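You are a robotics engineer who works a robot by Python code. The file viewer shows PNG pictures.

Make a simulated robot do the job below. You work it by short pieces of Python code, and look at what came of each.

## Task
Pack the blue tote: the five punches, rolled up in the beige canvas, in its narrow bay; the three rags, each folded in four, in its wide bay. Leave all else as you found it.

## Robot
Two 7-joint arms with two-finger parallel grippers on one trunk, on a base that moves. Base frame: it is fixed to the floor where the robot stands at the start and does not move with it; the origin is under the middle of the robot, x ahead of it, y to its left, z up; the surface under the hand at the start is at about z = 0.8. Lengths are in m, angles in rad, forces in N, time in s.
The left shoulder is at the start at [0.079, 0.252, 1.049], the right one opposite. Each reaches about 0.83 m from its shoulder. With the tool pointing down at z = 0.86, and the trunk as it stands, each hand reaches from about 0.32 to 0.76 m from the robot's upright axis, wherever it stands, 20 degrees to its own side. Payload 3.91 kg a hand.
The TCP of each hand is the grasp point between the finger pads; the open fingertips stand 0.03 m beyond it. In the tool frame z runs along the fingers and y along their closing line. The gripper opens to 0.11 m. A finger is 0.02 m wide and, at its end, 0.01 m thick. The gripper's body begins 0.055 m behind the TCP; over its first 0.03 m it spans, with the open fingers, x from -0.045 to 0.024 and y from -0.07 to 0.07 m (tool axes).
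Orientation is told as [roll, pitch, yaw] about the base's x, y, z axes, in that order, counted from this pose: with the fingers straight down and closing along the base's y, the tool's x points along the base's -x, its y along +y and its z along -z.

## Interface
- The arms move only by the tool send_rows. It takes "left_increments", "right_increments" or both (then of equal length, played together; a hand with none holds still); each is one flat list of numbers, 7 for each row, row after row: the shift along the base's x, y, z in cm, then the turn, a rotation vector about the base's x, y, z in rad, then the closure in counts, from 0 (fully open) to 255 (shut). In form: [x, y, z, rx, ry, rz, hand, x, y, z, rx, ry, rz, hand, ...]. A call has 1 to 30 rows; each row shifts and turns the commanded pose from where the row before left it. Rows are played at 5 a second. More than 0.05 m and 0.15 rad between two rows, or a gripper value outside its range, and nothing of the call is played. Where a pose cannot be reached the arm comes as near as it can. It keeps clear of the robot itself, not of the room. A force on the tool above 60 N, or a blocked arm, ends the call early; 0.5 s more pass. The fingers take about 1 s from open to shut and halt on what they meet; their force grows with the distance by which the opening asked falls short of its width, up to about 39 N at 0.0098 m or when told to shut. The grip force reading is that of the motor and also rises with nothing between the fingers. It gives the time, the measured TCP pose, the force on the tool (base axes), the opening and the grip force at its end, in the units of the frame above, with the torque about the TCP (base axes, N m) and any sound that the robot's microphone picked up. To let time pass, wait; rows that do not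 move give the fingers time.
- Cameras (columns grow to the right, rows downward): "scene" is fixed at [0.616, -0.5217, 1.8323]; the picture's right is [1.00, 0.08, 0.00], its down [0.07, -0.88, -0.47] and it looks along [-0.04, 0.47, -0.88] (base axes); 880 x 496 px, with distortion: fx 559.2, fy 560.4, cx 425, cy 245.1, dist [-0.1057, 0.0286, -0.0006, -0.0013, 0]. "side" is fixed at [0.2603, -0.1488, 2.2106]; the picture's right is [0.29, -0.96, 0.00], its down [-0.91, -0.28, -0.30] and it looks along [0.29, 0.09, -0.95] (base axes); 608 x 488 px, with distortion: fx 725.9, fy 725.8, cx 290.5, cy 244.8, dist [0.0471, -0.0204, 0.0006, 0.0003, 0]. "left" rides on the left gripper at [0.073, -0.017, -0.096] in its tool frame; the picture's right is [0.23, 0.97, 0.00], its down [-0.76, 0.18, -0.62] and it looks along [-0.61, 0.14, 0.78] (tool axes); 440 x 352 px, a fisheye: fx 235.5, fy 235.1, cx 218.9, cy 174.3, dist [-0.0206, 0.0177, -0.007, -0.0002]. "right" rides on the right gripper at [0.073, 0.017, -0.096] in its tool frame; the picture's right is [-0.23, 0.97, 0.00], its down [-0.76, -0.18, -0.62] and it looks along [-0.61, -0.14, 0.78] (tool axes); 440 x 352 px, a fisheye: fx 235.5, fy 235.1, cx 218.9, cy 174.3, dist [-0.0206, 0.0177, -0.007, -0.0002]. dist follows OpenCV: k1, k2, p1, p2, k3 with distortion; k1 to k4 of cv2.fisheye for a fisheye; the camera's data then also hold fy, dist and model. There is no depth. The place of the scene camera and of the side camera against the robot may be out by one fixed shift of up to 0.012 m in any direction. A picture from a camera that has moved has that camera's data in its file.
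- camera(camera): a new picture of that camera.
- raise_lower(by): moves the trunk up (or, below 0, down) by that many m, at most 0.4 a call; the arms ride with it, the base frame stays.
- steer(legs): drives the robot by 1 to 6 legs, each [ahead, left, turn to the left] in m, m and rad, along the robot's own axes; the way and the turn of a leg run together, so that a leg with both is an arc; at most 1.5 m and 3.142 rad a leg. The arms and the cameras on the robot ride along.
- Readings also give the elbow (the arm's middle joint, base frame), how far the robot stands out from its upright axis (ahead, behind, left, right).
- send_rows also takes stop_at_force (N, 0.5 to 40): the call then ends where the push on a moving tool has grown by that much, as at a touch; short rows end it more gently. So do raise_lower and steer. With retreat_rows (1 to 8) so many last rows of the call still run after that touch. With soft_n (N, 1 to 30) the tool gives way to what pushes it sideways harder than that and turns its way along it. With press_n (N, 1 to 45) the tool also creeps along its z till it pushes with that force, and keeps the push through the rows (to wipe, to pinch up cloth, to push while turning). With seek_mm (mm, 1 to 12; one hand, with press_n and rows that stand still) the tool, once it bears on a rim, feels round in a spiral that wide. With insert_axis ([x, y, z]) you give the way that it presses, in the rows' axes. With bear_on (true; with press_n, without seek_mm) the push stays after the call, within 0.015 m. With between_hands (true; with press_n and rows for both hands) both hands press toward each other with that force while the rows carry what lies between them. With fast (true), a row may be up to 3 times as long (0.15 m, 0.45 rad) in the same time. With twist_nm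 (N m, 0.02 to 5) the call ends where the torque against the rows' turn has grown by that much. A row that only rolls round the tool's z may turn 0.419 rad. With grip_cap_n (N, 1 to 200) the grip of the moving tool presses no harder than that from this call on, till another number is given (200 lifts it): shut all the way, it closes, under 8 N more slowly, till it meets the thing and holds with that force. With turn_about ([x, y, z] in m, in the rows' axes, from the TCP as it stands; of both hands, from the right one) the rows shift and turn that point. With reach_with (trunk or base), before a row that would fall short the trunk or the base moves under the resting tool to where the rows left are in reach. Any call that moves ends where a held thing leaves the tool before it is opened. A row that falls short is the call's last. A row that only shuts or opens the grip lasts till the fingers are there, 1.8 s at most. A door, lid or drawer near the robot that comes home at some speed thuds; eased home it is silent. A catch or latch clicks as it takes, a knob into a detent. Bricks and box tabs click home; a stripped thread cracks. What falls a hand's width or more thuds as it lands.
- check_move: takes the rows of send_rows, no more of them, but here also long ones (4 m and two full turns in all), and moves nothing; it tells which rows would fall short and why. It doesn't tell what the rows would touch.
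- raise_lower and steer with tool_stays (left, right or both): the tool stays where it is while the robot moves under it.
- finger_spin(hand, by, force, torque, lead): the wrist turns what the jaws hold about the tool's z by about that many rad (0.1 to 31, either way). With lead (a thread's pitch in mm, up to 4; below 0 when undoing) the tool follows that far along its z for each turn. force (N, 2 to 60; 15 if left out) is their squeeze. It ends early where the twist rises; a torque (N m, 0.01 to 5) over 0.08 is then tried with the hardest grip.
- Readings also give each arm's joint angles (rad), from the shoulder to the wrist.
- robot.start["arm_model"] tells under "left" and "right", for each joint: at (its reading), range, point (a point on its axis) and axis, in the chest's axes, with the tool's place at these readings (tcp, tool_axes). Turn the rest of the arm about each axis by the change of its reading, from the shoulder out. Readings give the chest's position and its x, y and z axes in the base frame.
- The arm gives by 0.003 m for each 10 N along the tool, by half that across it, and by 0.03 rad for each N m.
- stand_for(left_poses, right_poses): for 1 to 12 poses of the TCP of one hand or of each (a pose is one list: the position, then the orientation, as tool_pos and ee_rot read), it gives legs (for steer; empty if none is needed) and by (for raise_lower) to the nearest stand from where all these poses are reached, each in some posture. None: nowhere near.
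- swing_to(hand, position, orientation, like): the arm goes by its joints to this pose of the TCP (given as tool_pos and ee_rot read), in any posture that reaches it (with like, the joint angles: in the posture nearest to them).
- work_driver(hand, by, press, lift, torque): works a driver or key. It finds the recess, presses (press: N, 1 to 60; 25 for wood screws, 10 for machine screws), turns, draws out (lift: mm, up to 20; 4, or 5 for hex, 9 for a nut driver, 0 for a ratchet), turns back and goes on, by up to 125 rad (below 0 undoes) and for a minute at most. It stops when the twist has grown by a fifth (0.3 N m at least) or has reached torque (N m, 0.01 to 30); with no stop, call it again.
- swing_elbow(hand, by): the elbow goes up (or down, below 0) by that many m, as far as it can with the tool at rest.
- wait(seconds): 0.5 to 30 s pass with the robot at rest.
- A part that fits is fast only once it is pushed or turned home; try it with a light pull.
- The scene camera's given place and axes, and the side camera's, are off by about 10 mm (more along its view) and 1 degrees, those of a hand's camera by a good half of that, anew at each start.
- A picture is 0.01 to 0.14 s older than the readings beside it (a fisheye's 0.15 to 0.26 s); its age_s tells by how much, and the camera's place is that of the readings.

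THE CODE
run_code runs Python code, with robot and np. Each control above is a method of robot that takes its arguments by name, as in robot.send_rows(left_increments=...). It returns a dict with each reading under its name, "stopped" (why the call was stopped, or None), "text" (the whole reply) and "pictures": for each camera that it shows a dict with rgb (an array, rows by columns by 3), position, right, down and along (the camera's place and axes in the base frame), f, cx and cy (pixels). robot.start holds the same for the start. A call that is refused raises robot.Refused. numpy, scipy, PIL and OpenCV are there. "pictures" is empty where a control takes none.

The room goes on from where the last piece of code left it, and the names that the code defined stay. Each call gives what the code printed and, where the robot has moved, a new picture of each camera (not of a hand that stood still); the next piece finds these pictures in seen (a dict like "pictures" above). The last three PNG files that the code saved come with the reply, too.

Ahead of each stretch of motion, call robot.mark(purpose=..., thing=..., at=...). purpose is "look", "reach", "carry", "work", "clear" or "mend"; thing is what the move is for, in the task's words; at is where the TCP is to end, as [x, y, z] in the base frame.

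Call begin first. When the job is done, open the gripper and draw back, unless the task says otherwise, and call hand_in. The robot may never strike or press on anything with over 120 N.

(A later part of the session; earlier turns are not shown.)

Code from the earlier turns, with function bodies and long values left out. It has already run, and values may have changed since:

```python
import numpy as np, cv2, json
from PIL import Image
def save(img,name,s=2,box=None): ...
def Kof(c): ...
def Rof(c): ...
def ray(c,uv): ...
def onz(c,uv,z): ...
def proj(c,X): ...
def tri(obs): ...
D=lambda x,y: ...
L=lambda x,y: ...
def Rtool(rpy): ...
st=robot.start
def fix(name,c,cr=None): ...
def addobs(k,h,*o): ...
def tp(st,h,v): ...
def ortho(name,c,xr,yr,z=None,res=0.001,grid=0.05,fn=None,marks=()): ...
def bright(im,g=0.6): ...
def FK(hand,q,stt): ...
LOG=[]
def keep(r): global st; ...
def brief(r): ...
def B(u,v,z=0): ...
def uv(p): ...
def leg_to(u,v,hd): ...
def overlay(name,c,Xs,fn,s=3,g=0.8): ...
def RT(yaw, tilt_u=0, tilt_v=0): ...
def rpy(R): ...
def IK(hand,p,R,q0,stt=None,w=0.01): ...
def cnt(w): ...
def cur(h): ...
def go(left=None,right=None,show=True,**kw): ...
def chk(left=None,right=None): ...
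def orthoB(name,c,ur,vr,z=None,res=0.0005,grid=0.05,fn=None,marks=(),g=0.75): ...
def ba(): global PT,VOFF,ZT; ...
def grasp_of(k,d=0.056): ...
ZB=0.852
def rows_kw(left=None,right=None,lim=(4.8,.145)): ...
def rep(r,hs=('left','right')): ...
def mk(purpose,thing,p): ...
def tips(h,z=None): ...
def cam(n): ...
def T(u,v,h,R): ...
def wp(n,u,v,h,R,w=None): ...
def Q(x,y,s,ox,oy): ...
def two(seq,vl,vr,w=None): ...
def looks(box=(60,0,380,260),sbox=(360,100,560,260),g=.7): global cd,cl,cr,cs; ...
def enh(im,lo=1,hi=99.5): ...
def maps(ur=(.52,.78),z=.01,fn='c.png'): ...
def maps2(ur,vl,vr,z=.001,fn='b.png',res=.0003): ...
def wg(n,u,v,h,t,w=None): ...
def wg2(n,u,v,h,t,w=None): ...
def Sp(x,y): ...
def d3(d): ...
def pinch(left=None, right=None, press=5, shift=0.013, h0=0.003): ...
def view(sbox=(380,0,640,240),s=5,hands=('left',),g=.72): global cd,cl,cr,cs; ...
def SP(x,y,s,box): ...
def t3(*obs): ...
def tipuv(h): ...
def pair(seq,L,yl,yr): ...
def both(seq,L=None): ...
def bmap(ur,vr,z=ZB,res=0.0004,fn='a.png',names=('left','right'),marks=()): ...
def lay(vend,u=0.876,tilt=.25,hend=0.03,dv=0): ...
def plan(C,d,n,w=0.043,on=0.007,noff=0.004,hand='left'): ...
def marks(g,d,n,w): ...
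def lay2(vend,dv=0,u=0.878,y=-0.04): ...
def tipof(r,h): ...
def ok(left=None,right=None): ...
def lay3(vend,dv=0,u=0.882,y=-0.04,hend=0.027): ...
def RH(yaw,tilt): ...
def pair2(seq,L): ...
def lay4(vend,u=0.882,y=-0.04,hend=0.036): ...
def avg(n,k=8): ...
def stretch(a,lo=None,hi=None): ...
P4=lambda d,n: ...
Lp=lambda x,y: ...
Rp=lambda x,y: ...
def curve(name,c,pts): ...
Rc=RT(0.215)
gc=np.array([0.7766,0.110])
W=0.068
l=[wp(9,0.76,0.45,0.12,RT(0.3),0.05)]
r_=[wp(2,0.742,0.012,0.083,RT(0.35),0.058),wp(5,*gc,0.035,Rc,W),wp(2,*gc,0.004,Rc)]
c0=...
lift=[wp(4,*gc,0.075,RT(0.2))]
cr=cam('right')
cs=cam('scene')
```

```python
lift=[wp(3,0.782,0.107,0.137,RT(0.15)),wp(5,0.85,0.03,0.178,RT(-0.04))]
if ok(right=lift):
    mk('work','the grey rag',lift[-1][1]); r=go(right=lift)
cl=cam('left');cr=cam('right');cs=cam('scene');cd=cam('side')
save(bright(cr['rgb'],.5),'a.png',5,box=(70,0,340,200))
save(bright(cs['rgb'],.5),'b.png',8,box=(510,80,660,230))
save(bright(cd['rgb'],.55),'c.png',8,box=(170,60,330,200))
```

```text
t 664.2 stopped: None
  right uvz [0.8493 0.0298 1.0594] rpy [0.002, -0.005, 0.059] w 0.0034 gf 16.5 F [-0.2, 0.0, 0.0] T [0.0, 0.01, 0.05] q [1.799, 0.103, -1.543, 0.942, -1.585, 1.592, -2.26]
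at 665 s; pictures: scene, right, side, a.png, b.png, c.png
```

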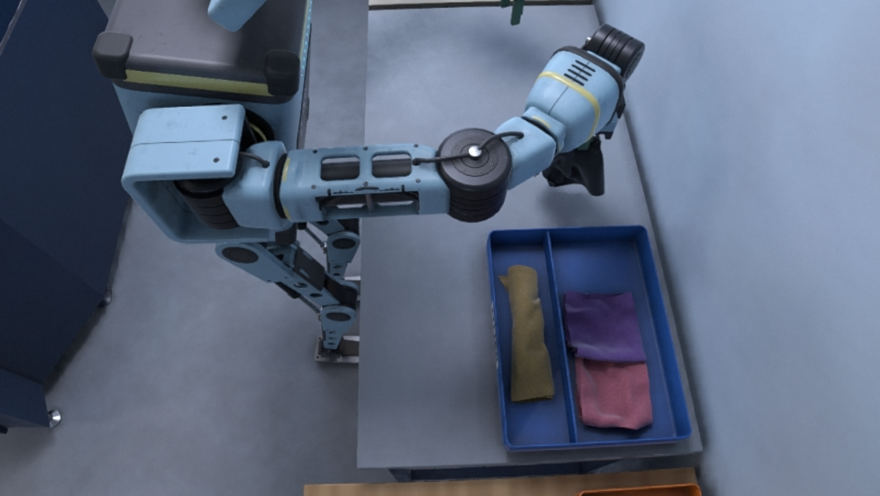

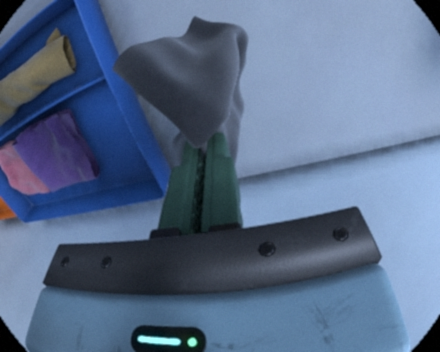

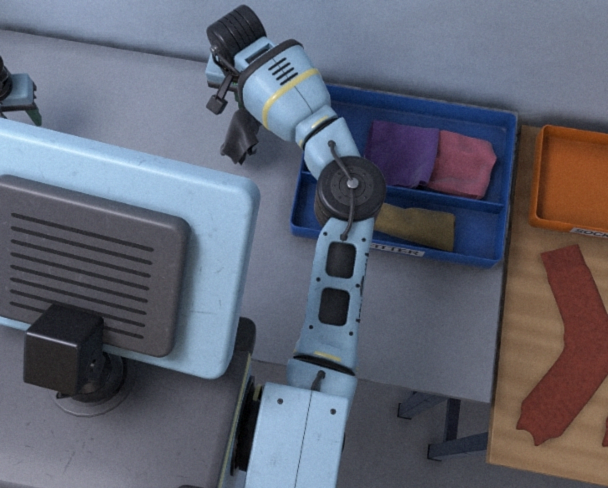

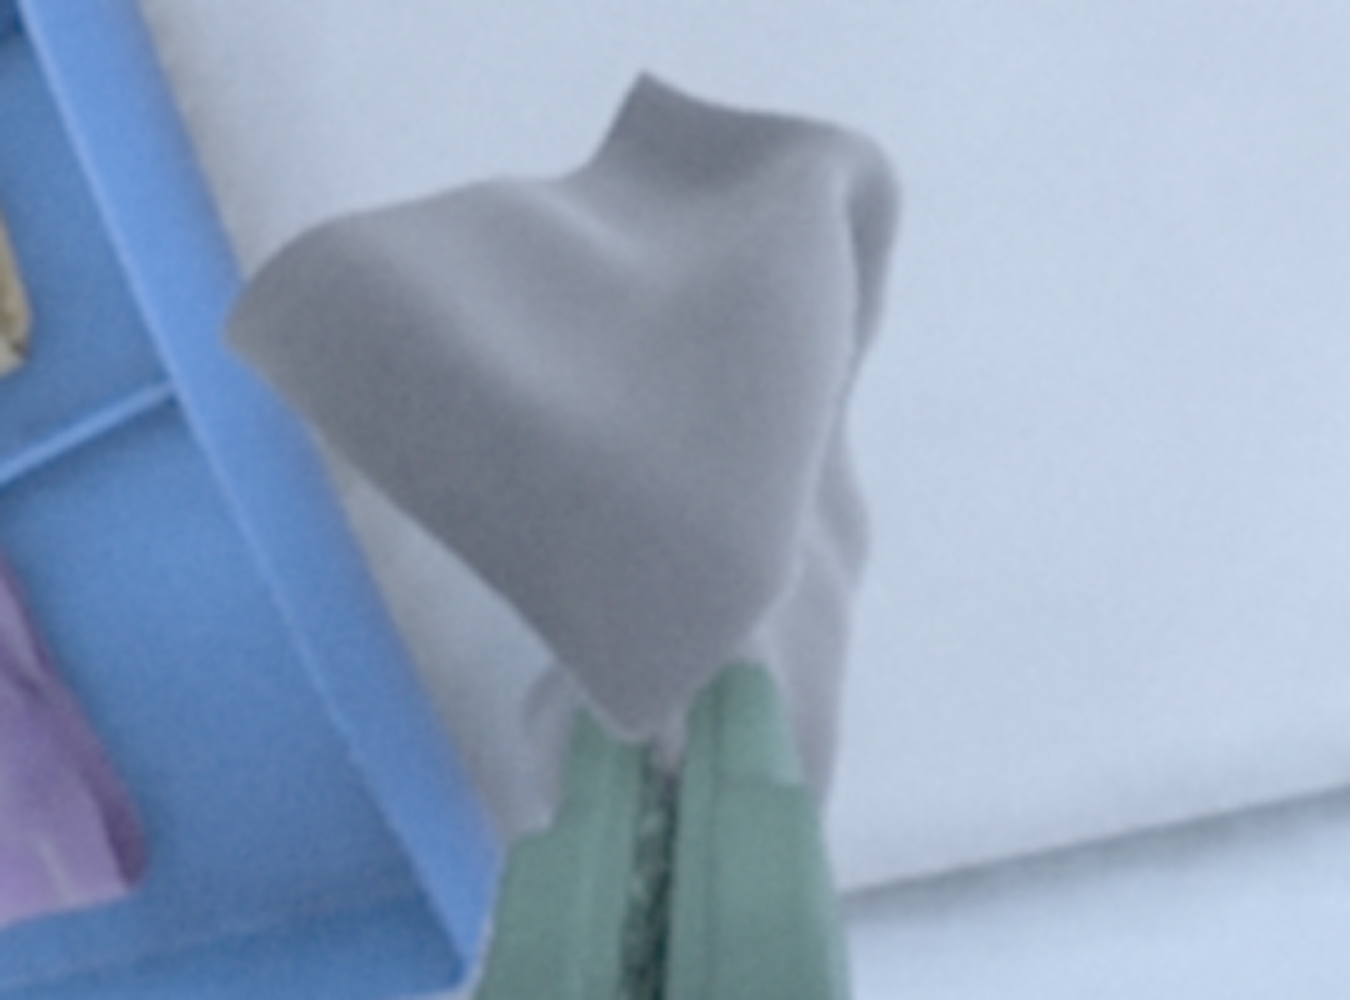

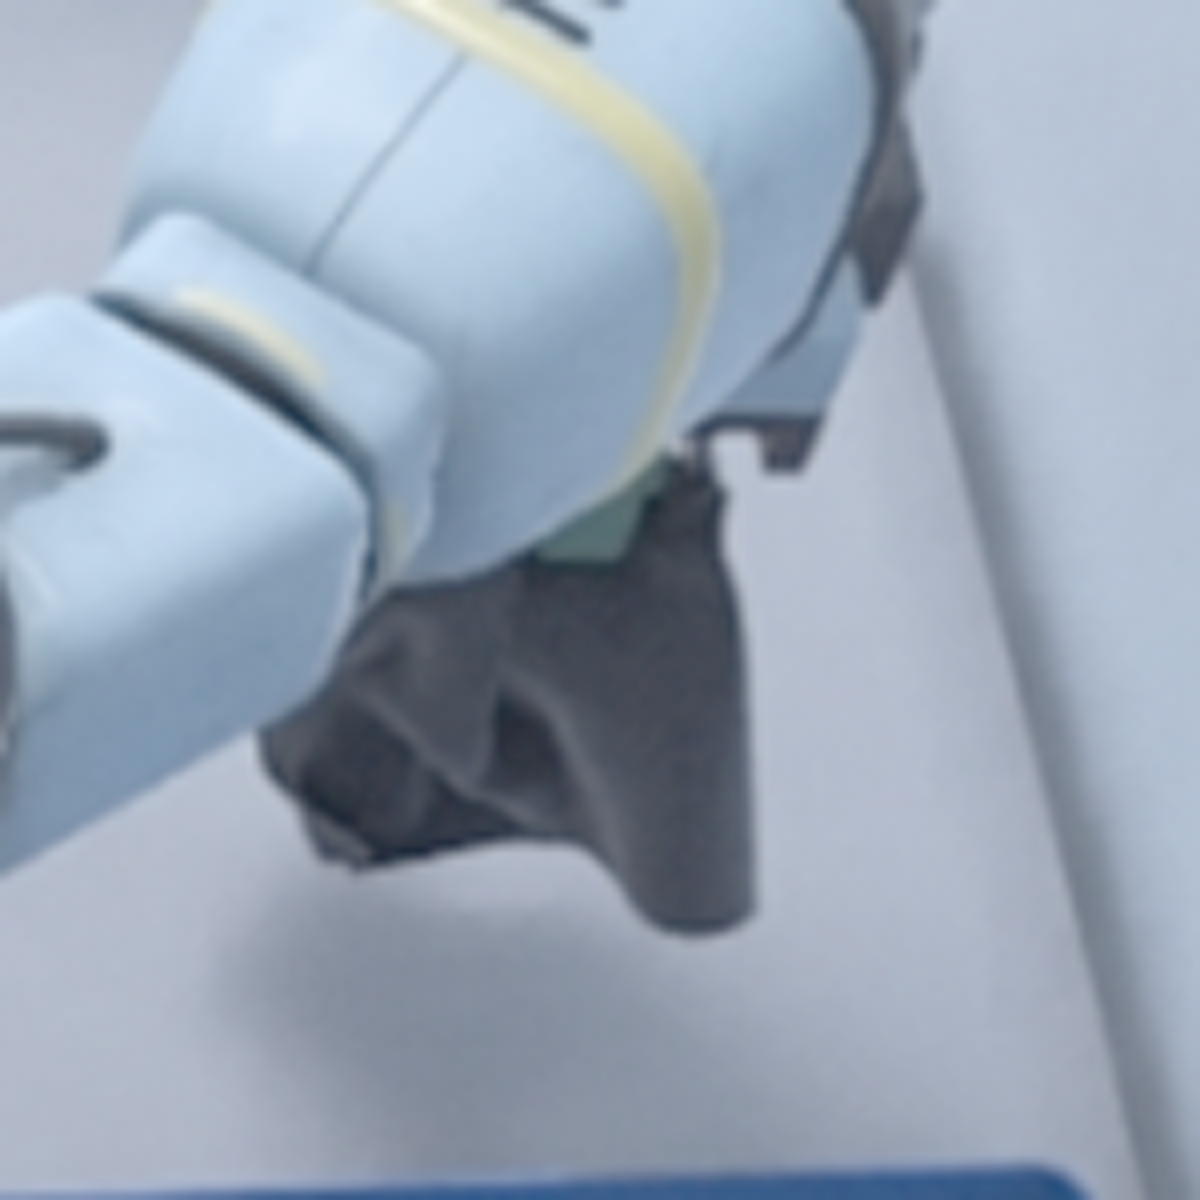

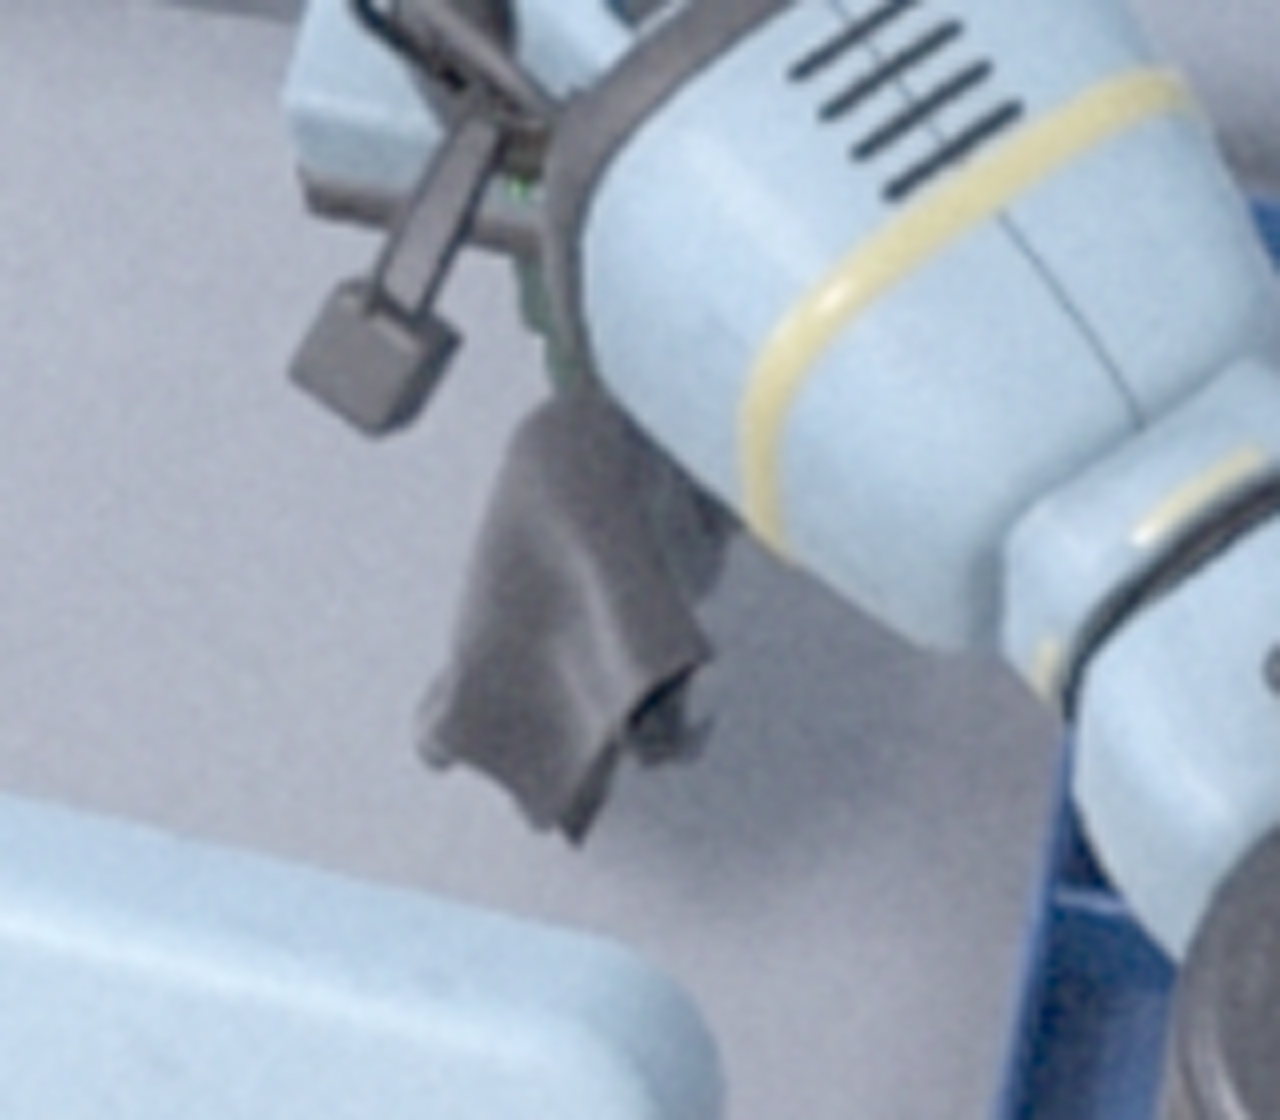

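```python
uu=0.895; y=-0.02
lay=[wp(4,uu,-0.120,0.178,RT(y,0)),wp(2,uu,-0.118,0.122,RT(y,.06)),wp(3,uu,-0.158,0.078,RT(y,.2)),wp(4,uu,-0.228,0.036,RT(y,.28))]
if ok(right=lay):
    mk('carry','the grey rag',lay[-1][1]); r=go(right=lay)
cl=cam('left');cr=cam('right');cs=cam('scene');cd=cam('side')
save(bright(cr['rgb'],.55),'a.png',4,box=(60,0,420,230))
save(bright(cs['rgb'],.55),'b.png',8,box=(530,200,690,350))
save(bright(cd['rgb'],.55),'c.png',8,box=(290,70,450,210))
```

```text
right hand would fall short: row 15 (row 15: joint 7 at its end (1 is at the shoulder); short by 0.013 m and 0.017 rad; another posture of the arm reaches the last pose; with reach_with the robot looks for a place from which the rows are in reach)
at 667 s; pictures: scene, side, a.png, b.png, c.png
```

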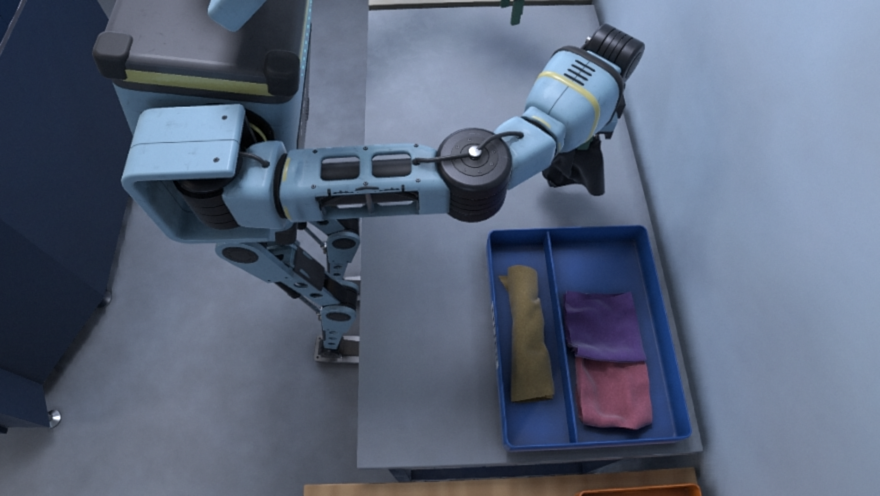

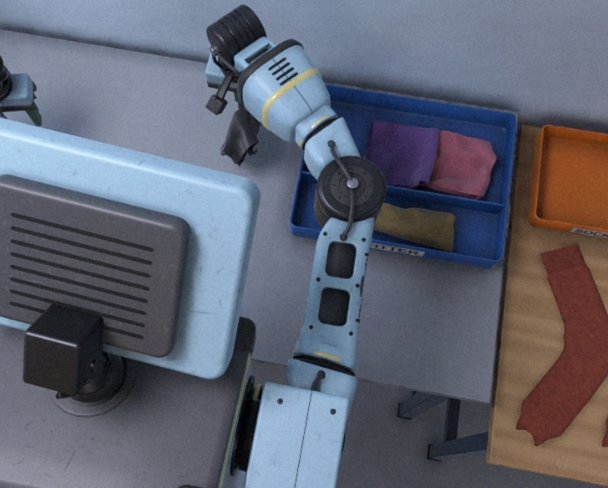

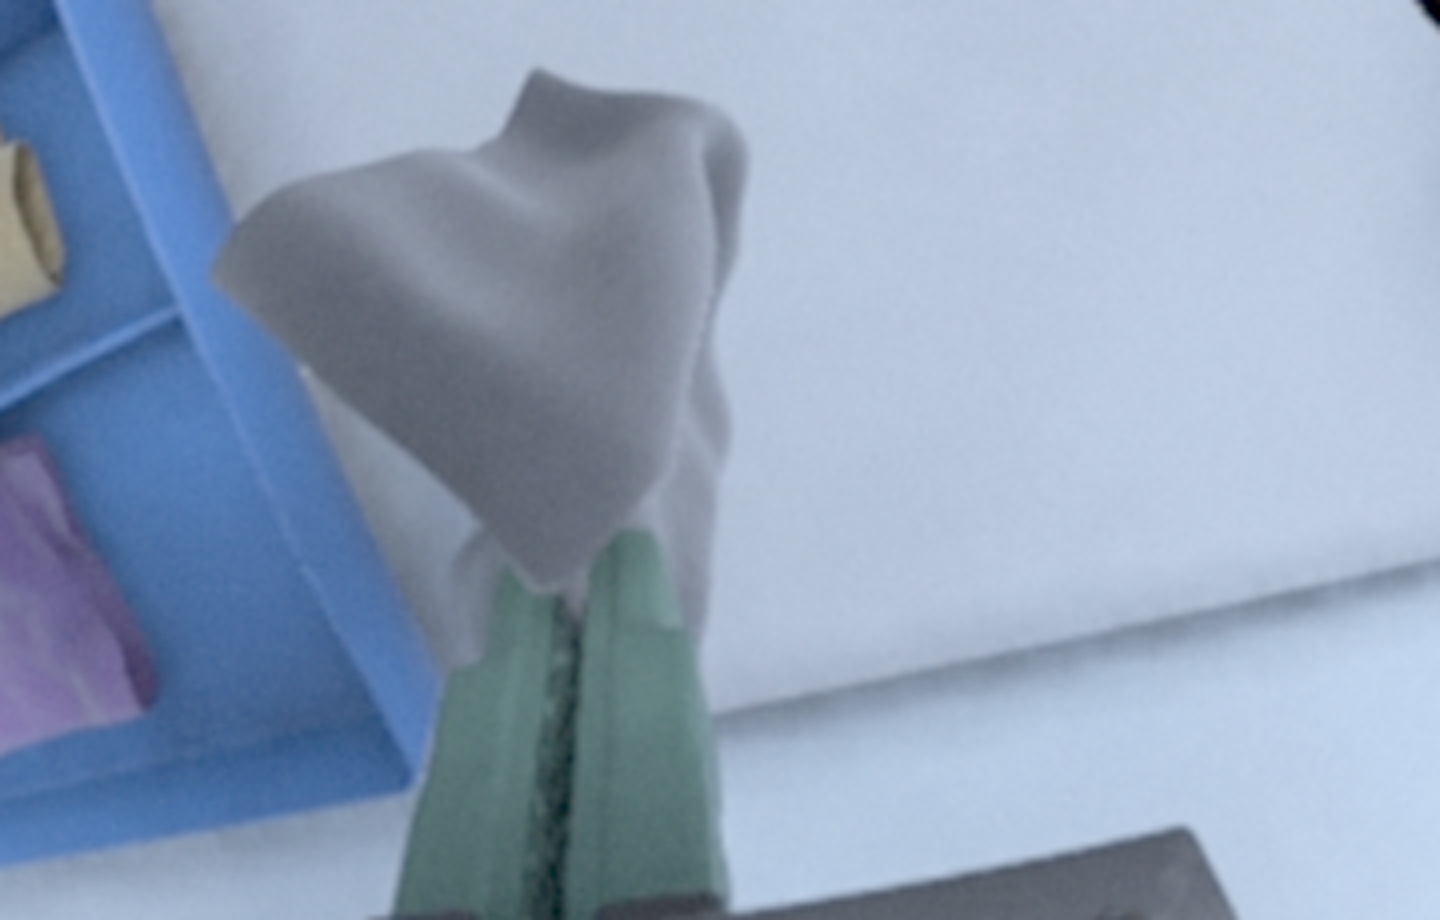

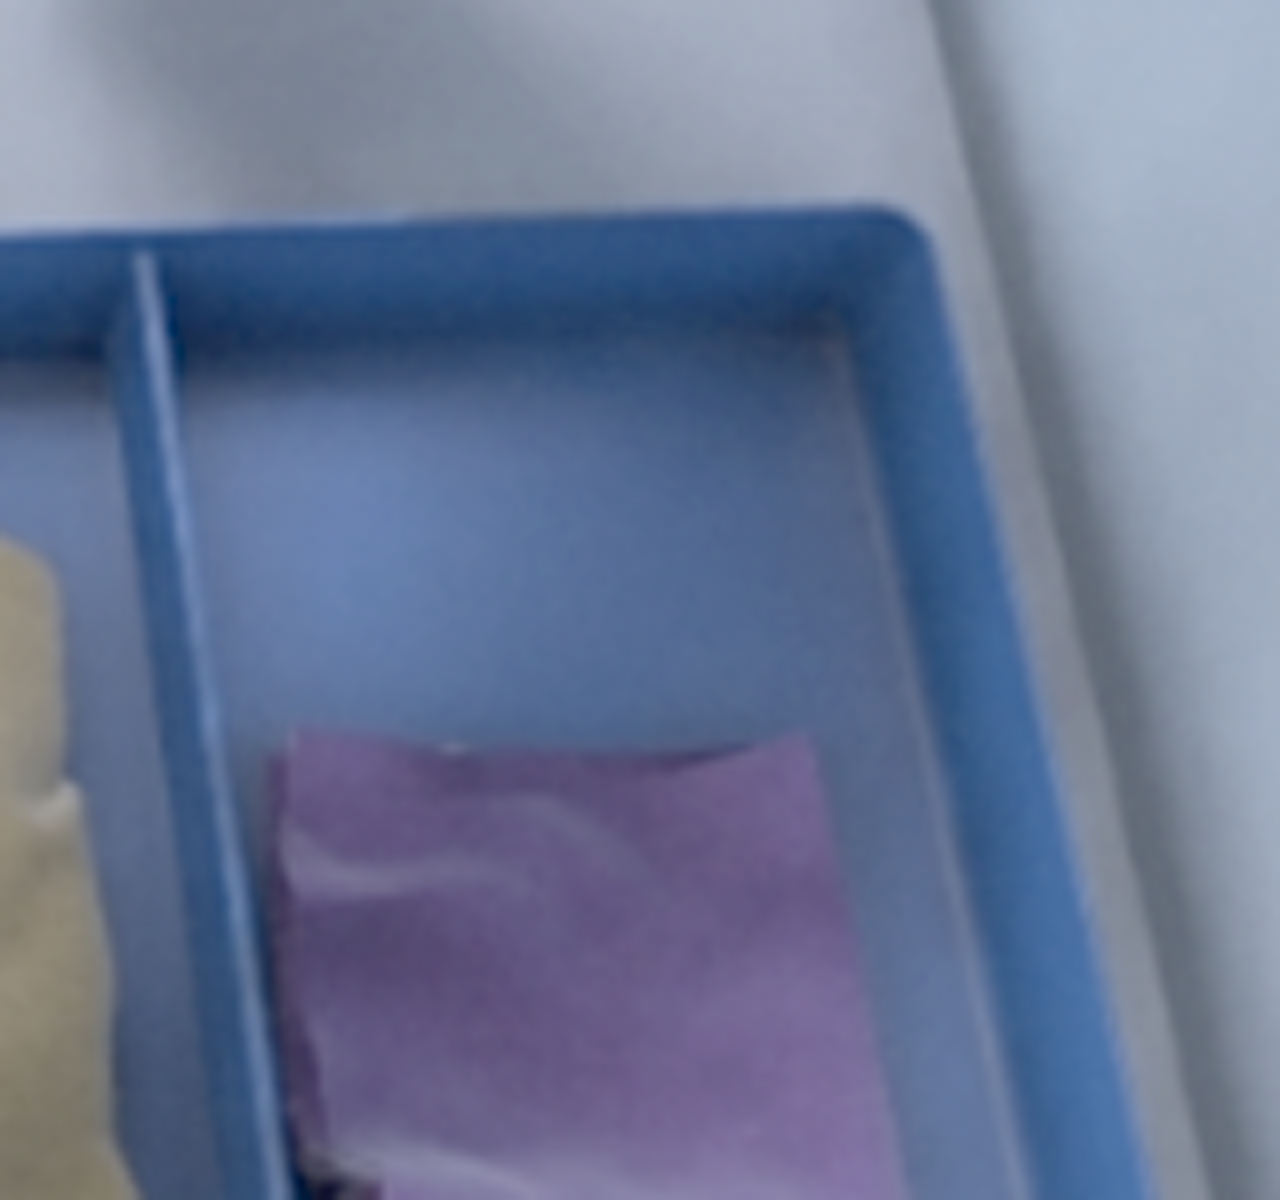

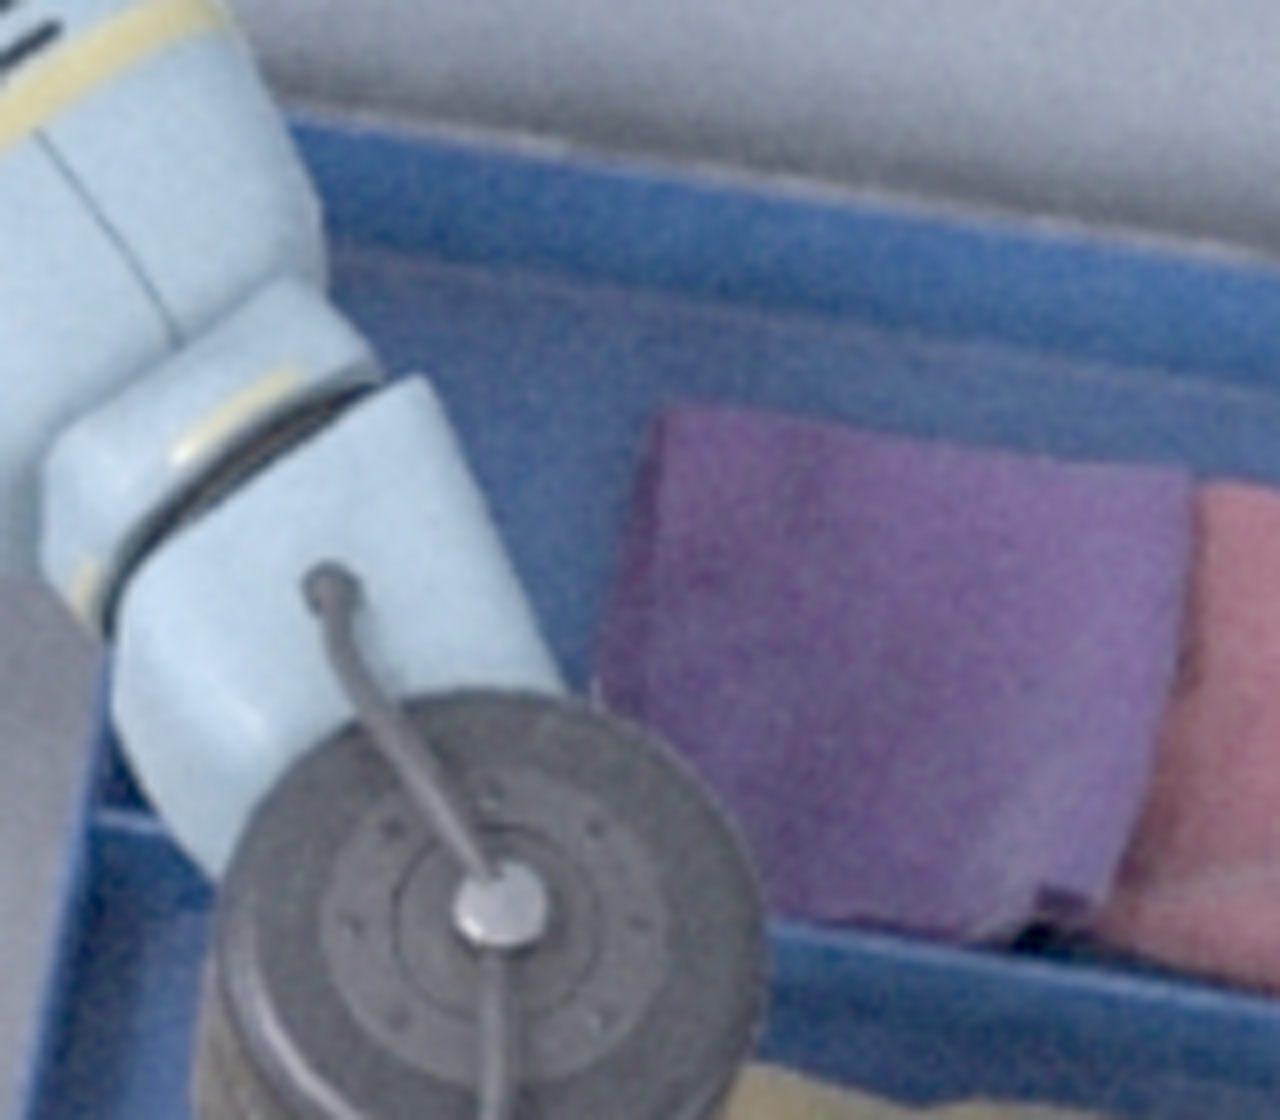

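```python
uu=0.894; y=-0.12
lay=[wp(4,uu,-0.120,0.178,RT(-0.08,0)),wp(2,uu,-0.118,0.122,RT(-0.1,.06)),wp(3,uu,-0.158,0.078,RT(y,.19)),wp(4,uu,-0.226,0.036,RT(y,.26))]
rel=[wp(3,uu,-0.238,0.037,RT(y-.05,.26),0.026),wp(2,uu,-0.254,0.052,RT(y-.06,.24)),wp(2,uu,-0.264,0.085,RT(y-.06,.18)),wp(2,uu-.01,-0.262,0.14,RT(y-.06,.08))]
if ok(right=lay+rel):
    mk('carry','the grey rag',lay[-1][1]); r=go(right=lay)
    cl=cam('left');cr=cam('right');cs=cam('scene');cd=cam('side')
    save(bright(cr['rgb'],.55),'a.png',4,box=(60,0,420,230))
    save(bright(cs['rgb'],.55),'b.png',8,box=(530,200,690,350))
    save(bright(cd['rgb'],.55),'c.png',8,box=(290,70,450,210))
```

```text
t 670.6 stopped: None
  right uvz [ 0.894  -0.2336  0.9168] rpy [0.258, 0.033, -0.015] w 0.0031 gf 17.2 F [-0.4, 0.5, 0.1] T [-0.07, -0.01, 0.03] q [1.531, 0.436, -1.424, 0.557, -1.461, 1.365, -2.955]
at 671 s; pictures: scene, right, side, a.png, b.png, c.png
```

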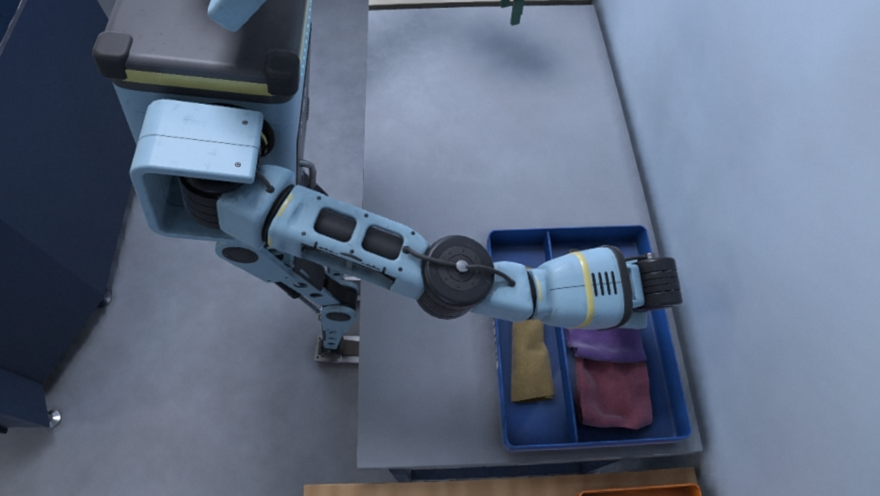

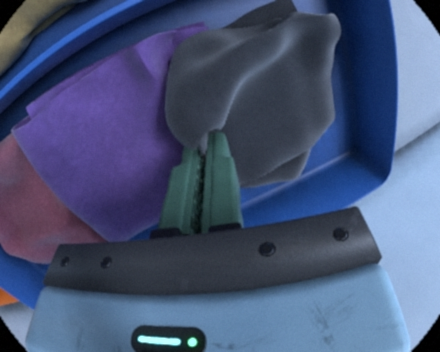

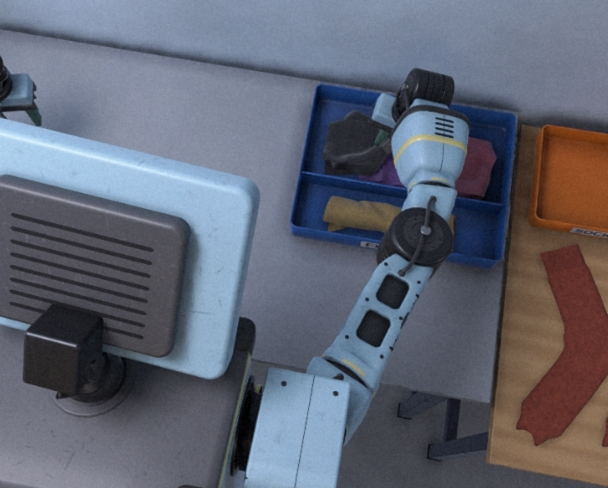

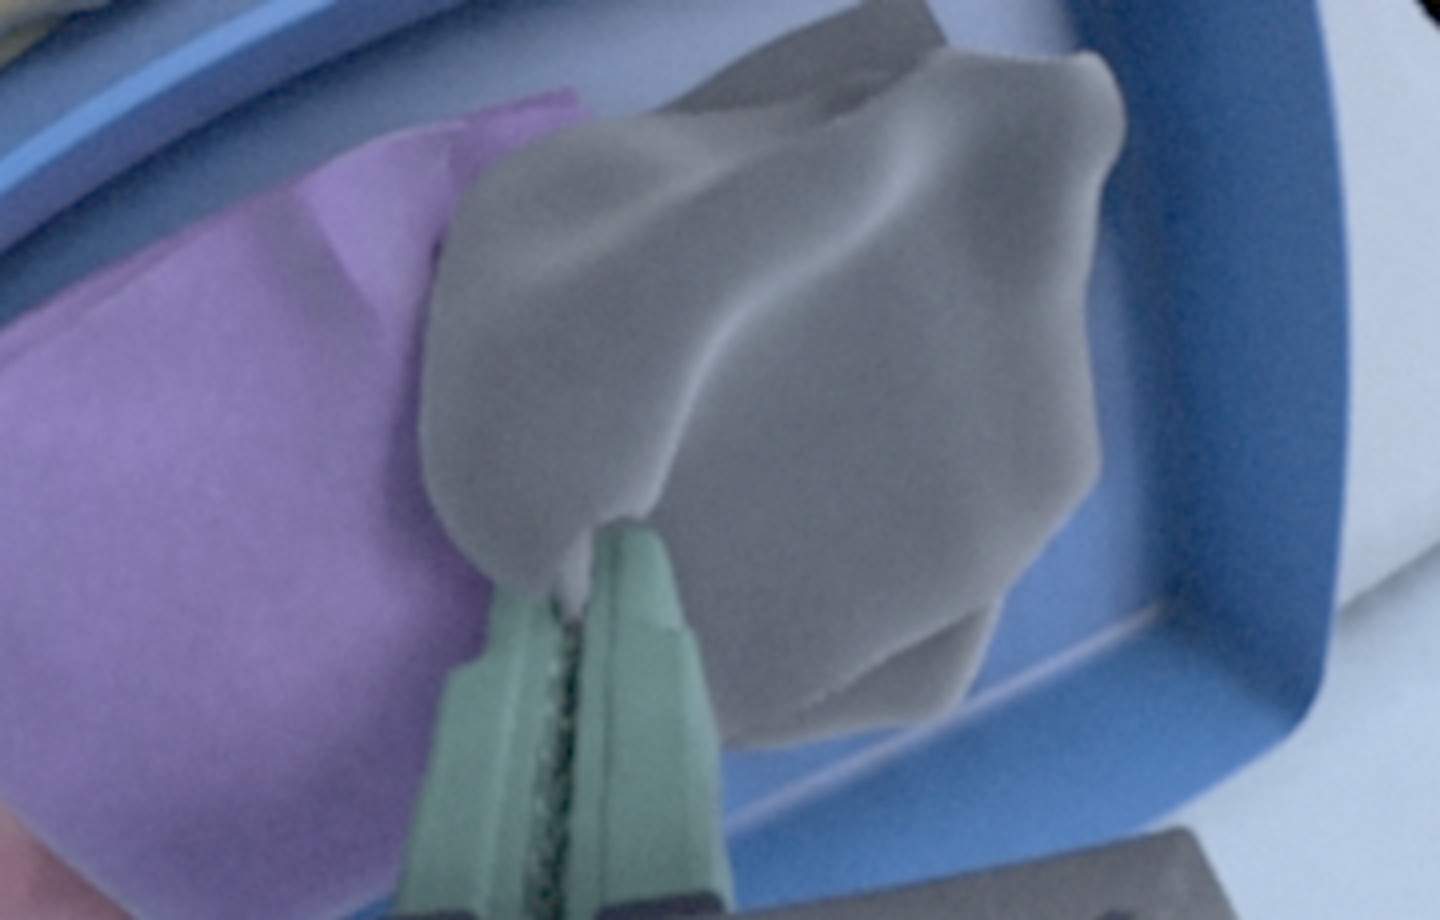

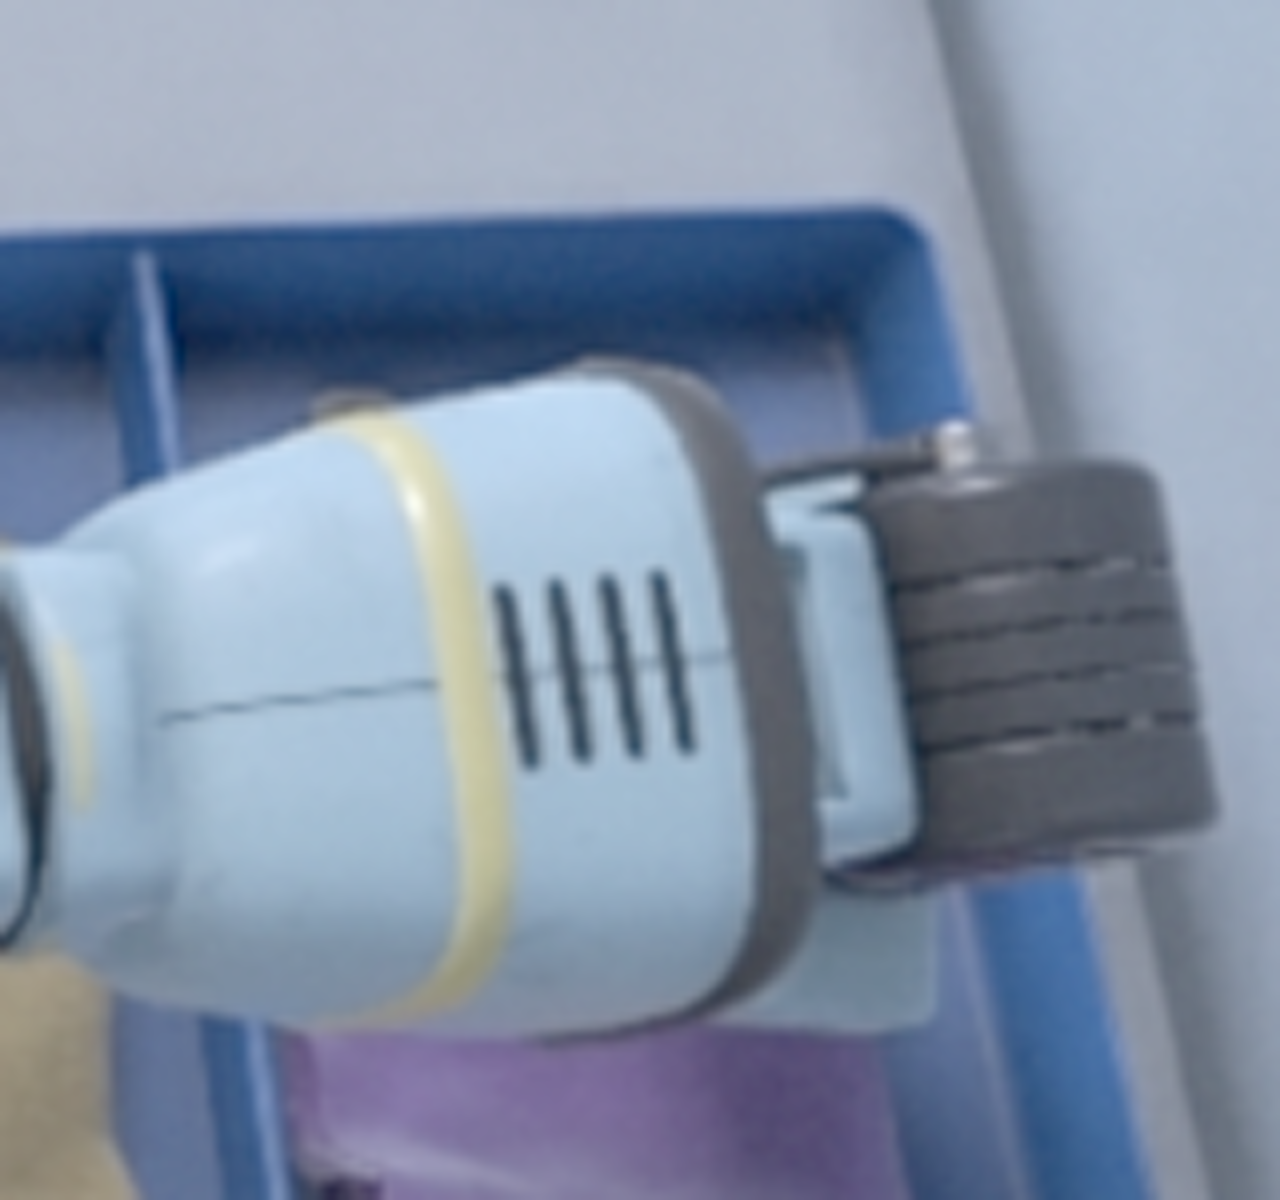

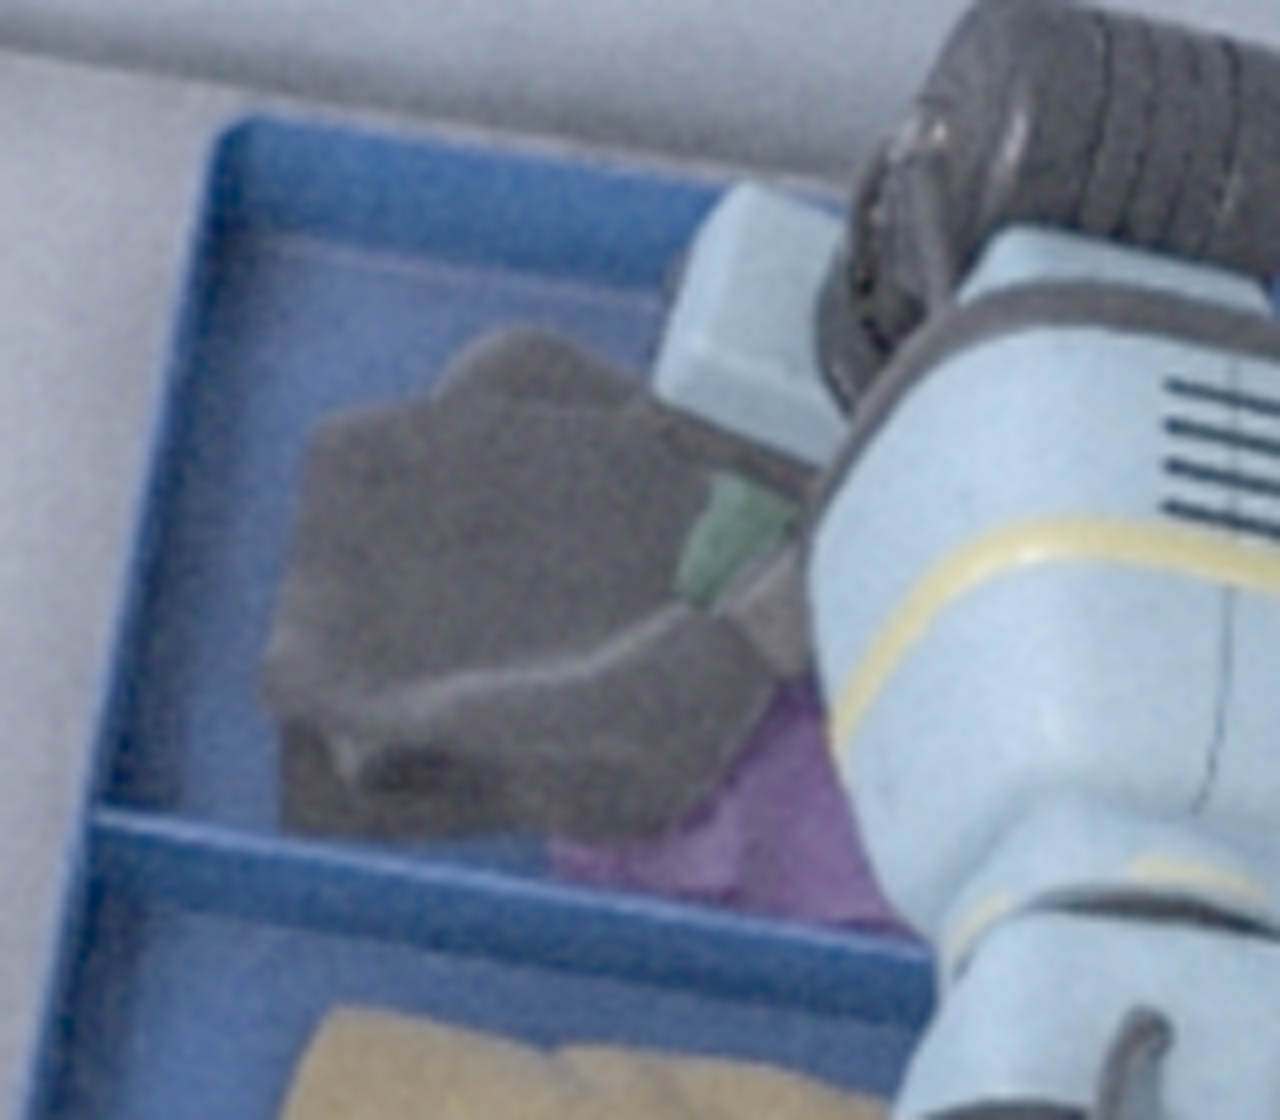

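```python
cr=avg('right',8);cd=avg('side',12)
im=np.hstack([orthoB('right',cr,(0.79,0.99),(-0.29,-0.07),z=ZB+0.018,res=0.00028,grid=0.02,g=.55),orthoB('side',cd,(0.79,0.99),(-0.29,-0.07),z=ZB+0.015,res=0.00028,grid=0.02,g=.55)])
Image.fromarray(im).save('a.png')
a=cr['f32'][0:200,150:360]
Image.fromarray(cv2.resize(stretch(a,np.percentile(a.mean(2),5),np.percentile(a.mean(2),98)).astype(np.uint8),None,fx=6,fy=6,interpolation=cv2.INTER_CUBIC)).save('b.png')
```

```text
at 671 s; pictures: a.png, b.png
```

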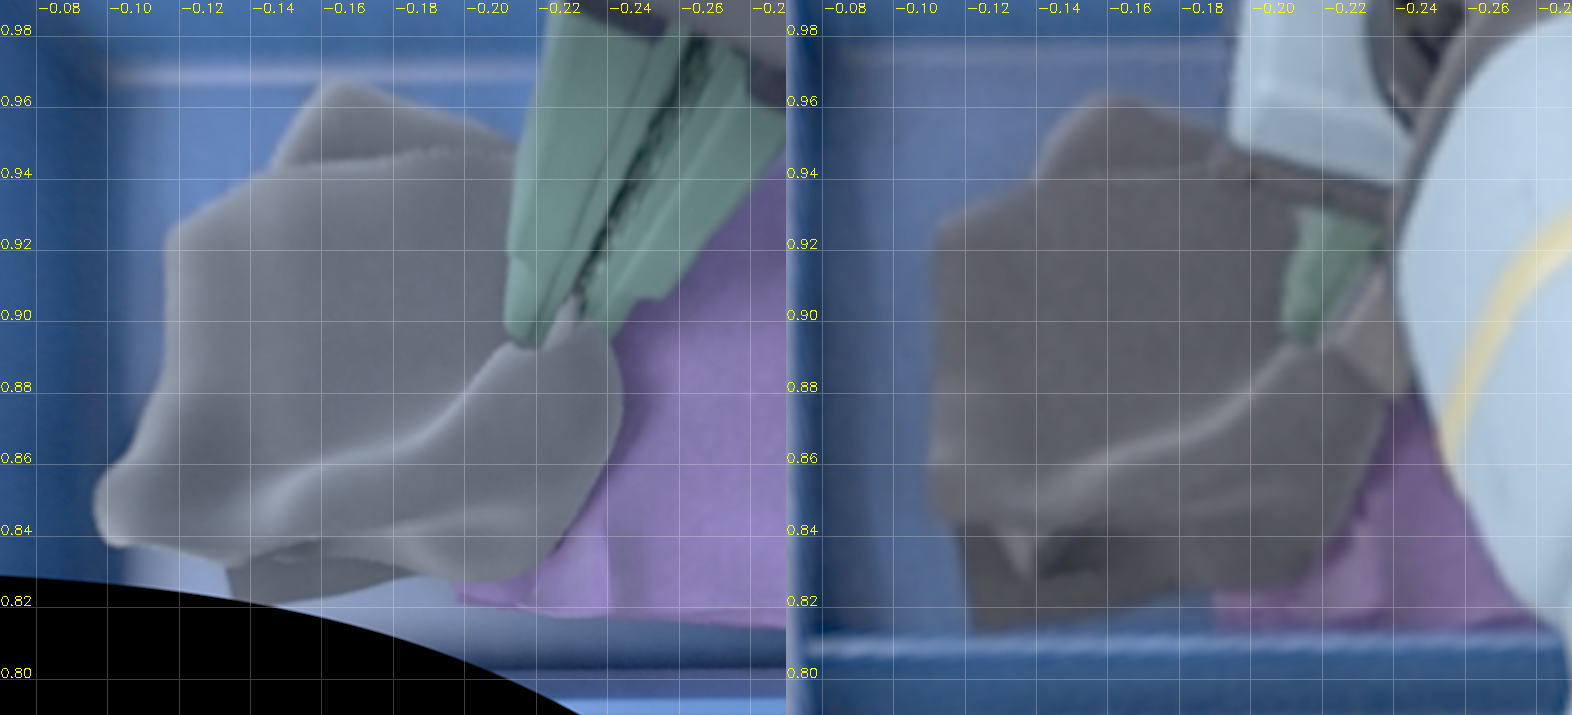

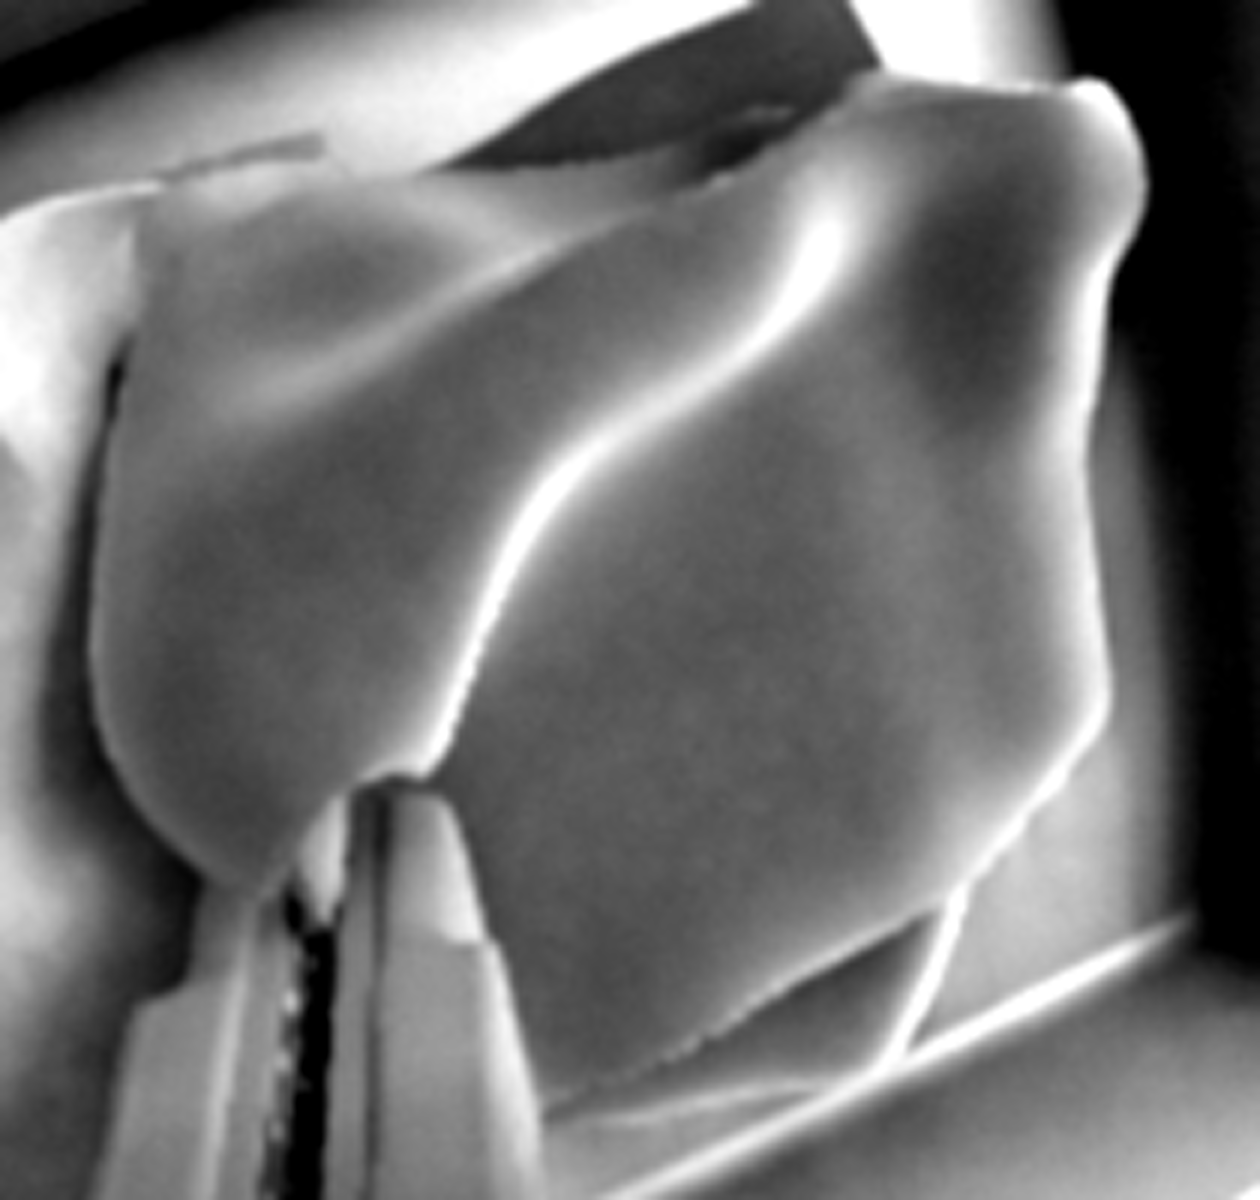

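```python
up=[wp(3,uu,-0.228,0.072,RT(-0.12,.24))]
if ok(right=up):
    mk('mend','the grey rag',up[-1][1]); r=go(right=up)
cr=avg('right',4);cd=avg('side',8)
save(bright(cr['rgb'],.55),'a.png',4,box=(60,0,420,230))
save(bright(cd['rgb'],.55),'c.png',8,box=(290,70,450,210))
```

```text
t 671.8 stopped: None
  right uvz [ 0.8942 -0.2343  0.953 ] rpy [0.239, 0.028, -0.021] w 0.0031 gf 17.2 F [-0.3, 0.8, -0.4] T [-0.1, -0.02, 0.03] q [1.583, 0.49, -1.433, 0.675, -1.477, 1.408, -2.869]
at 672 s; pictures: scene, right, side, a.png, c.png
```

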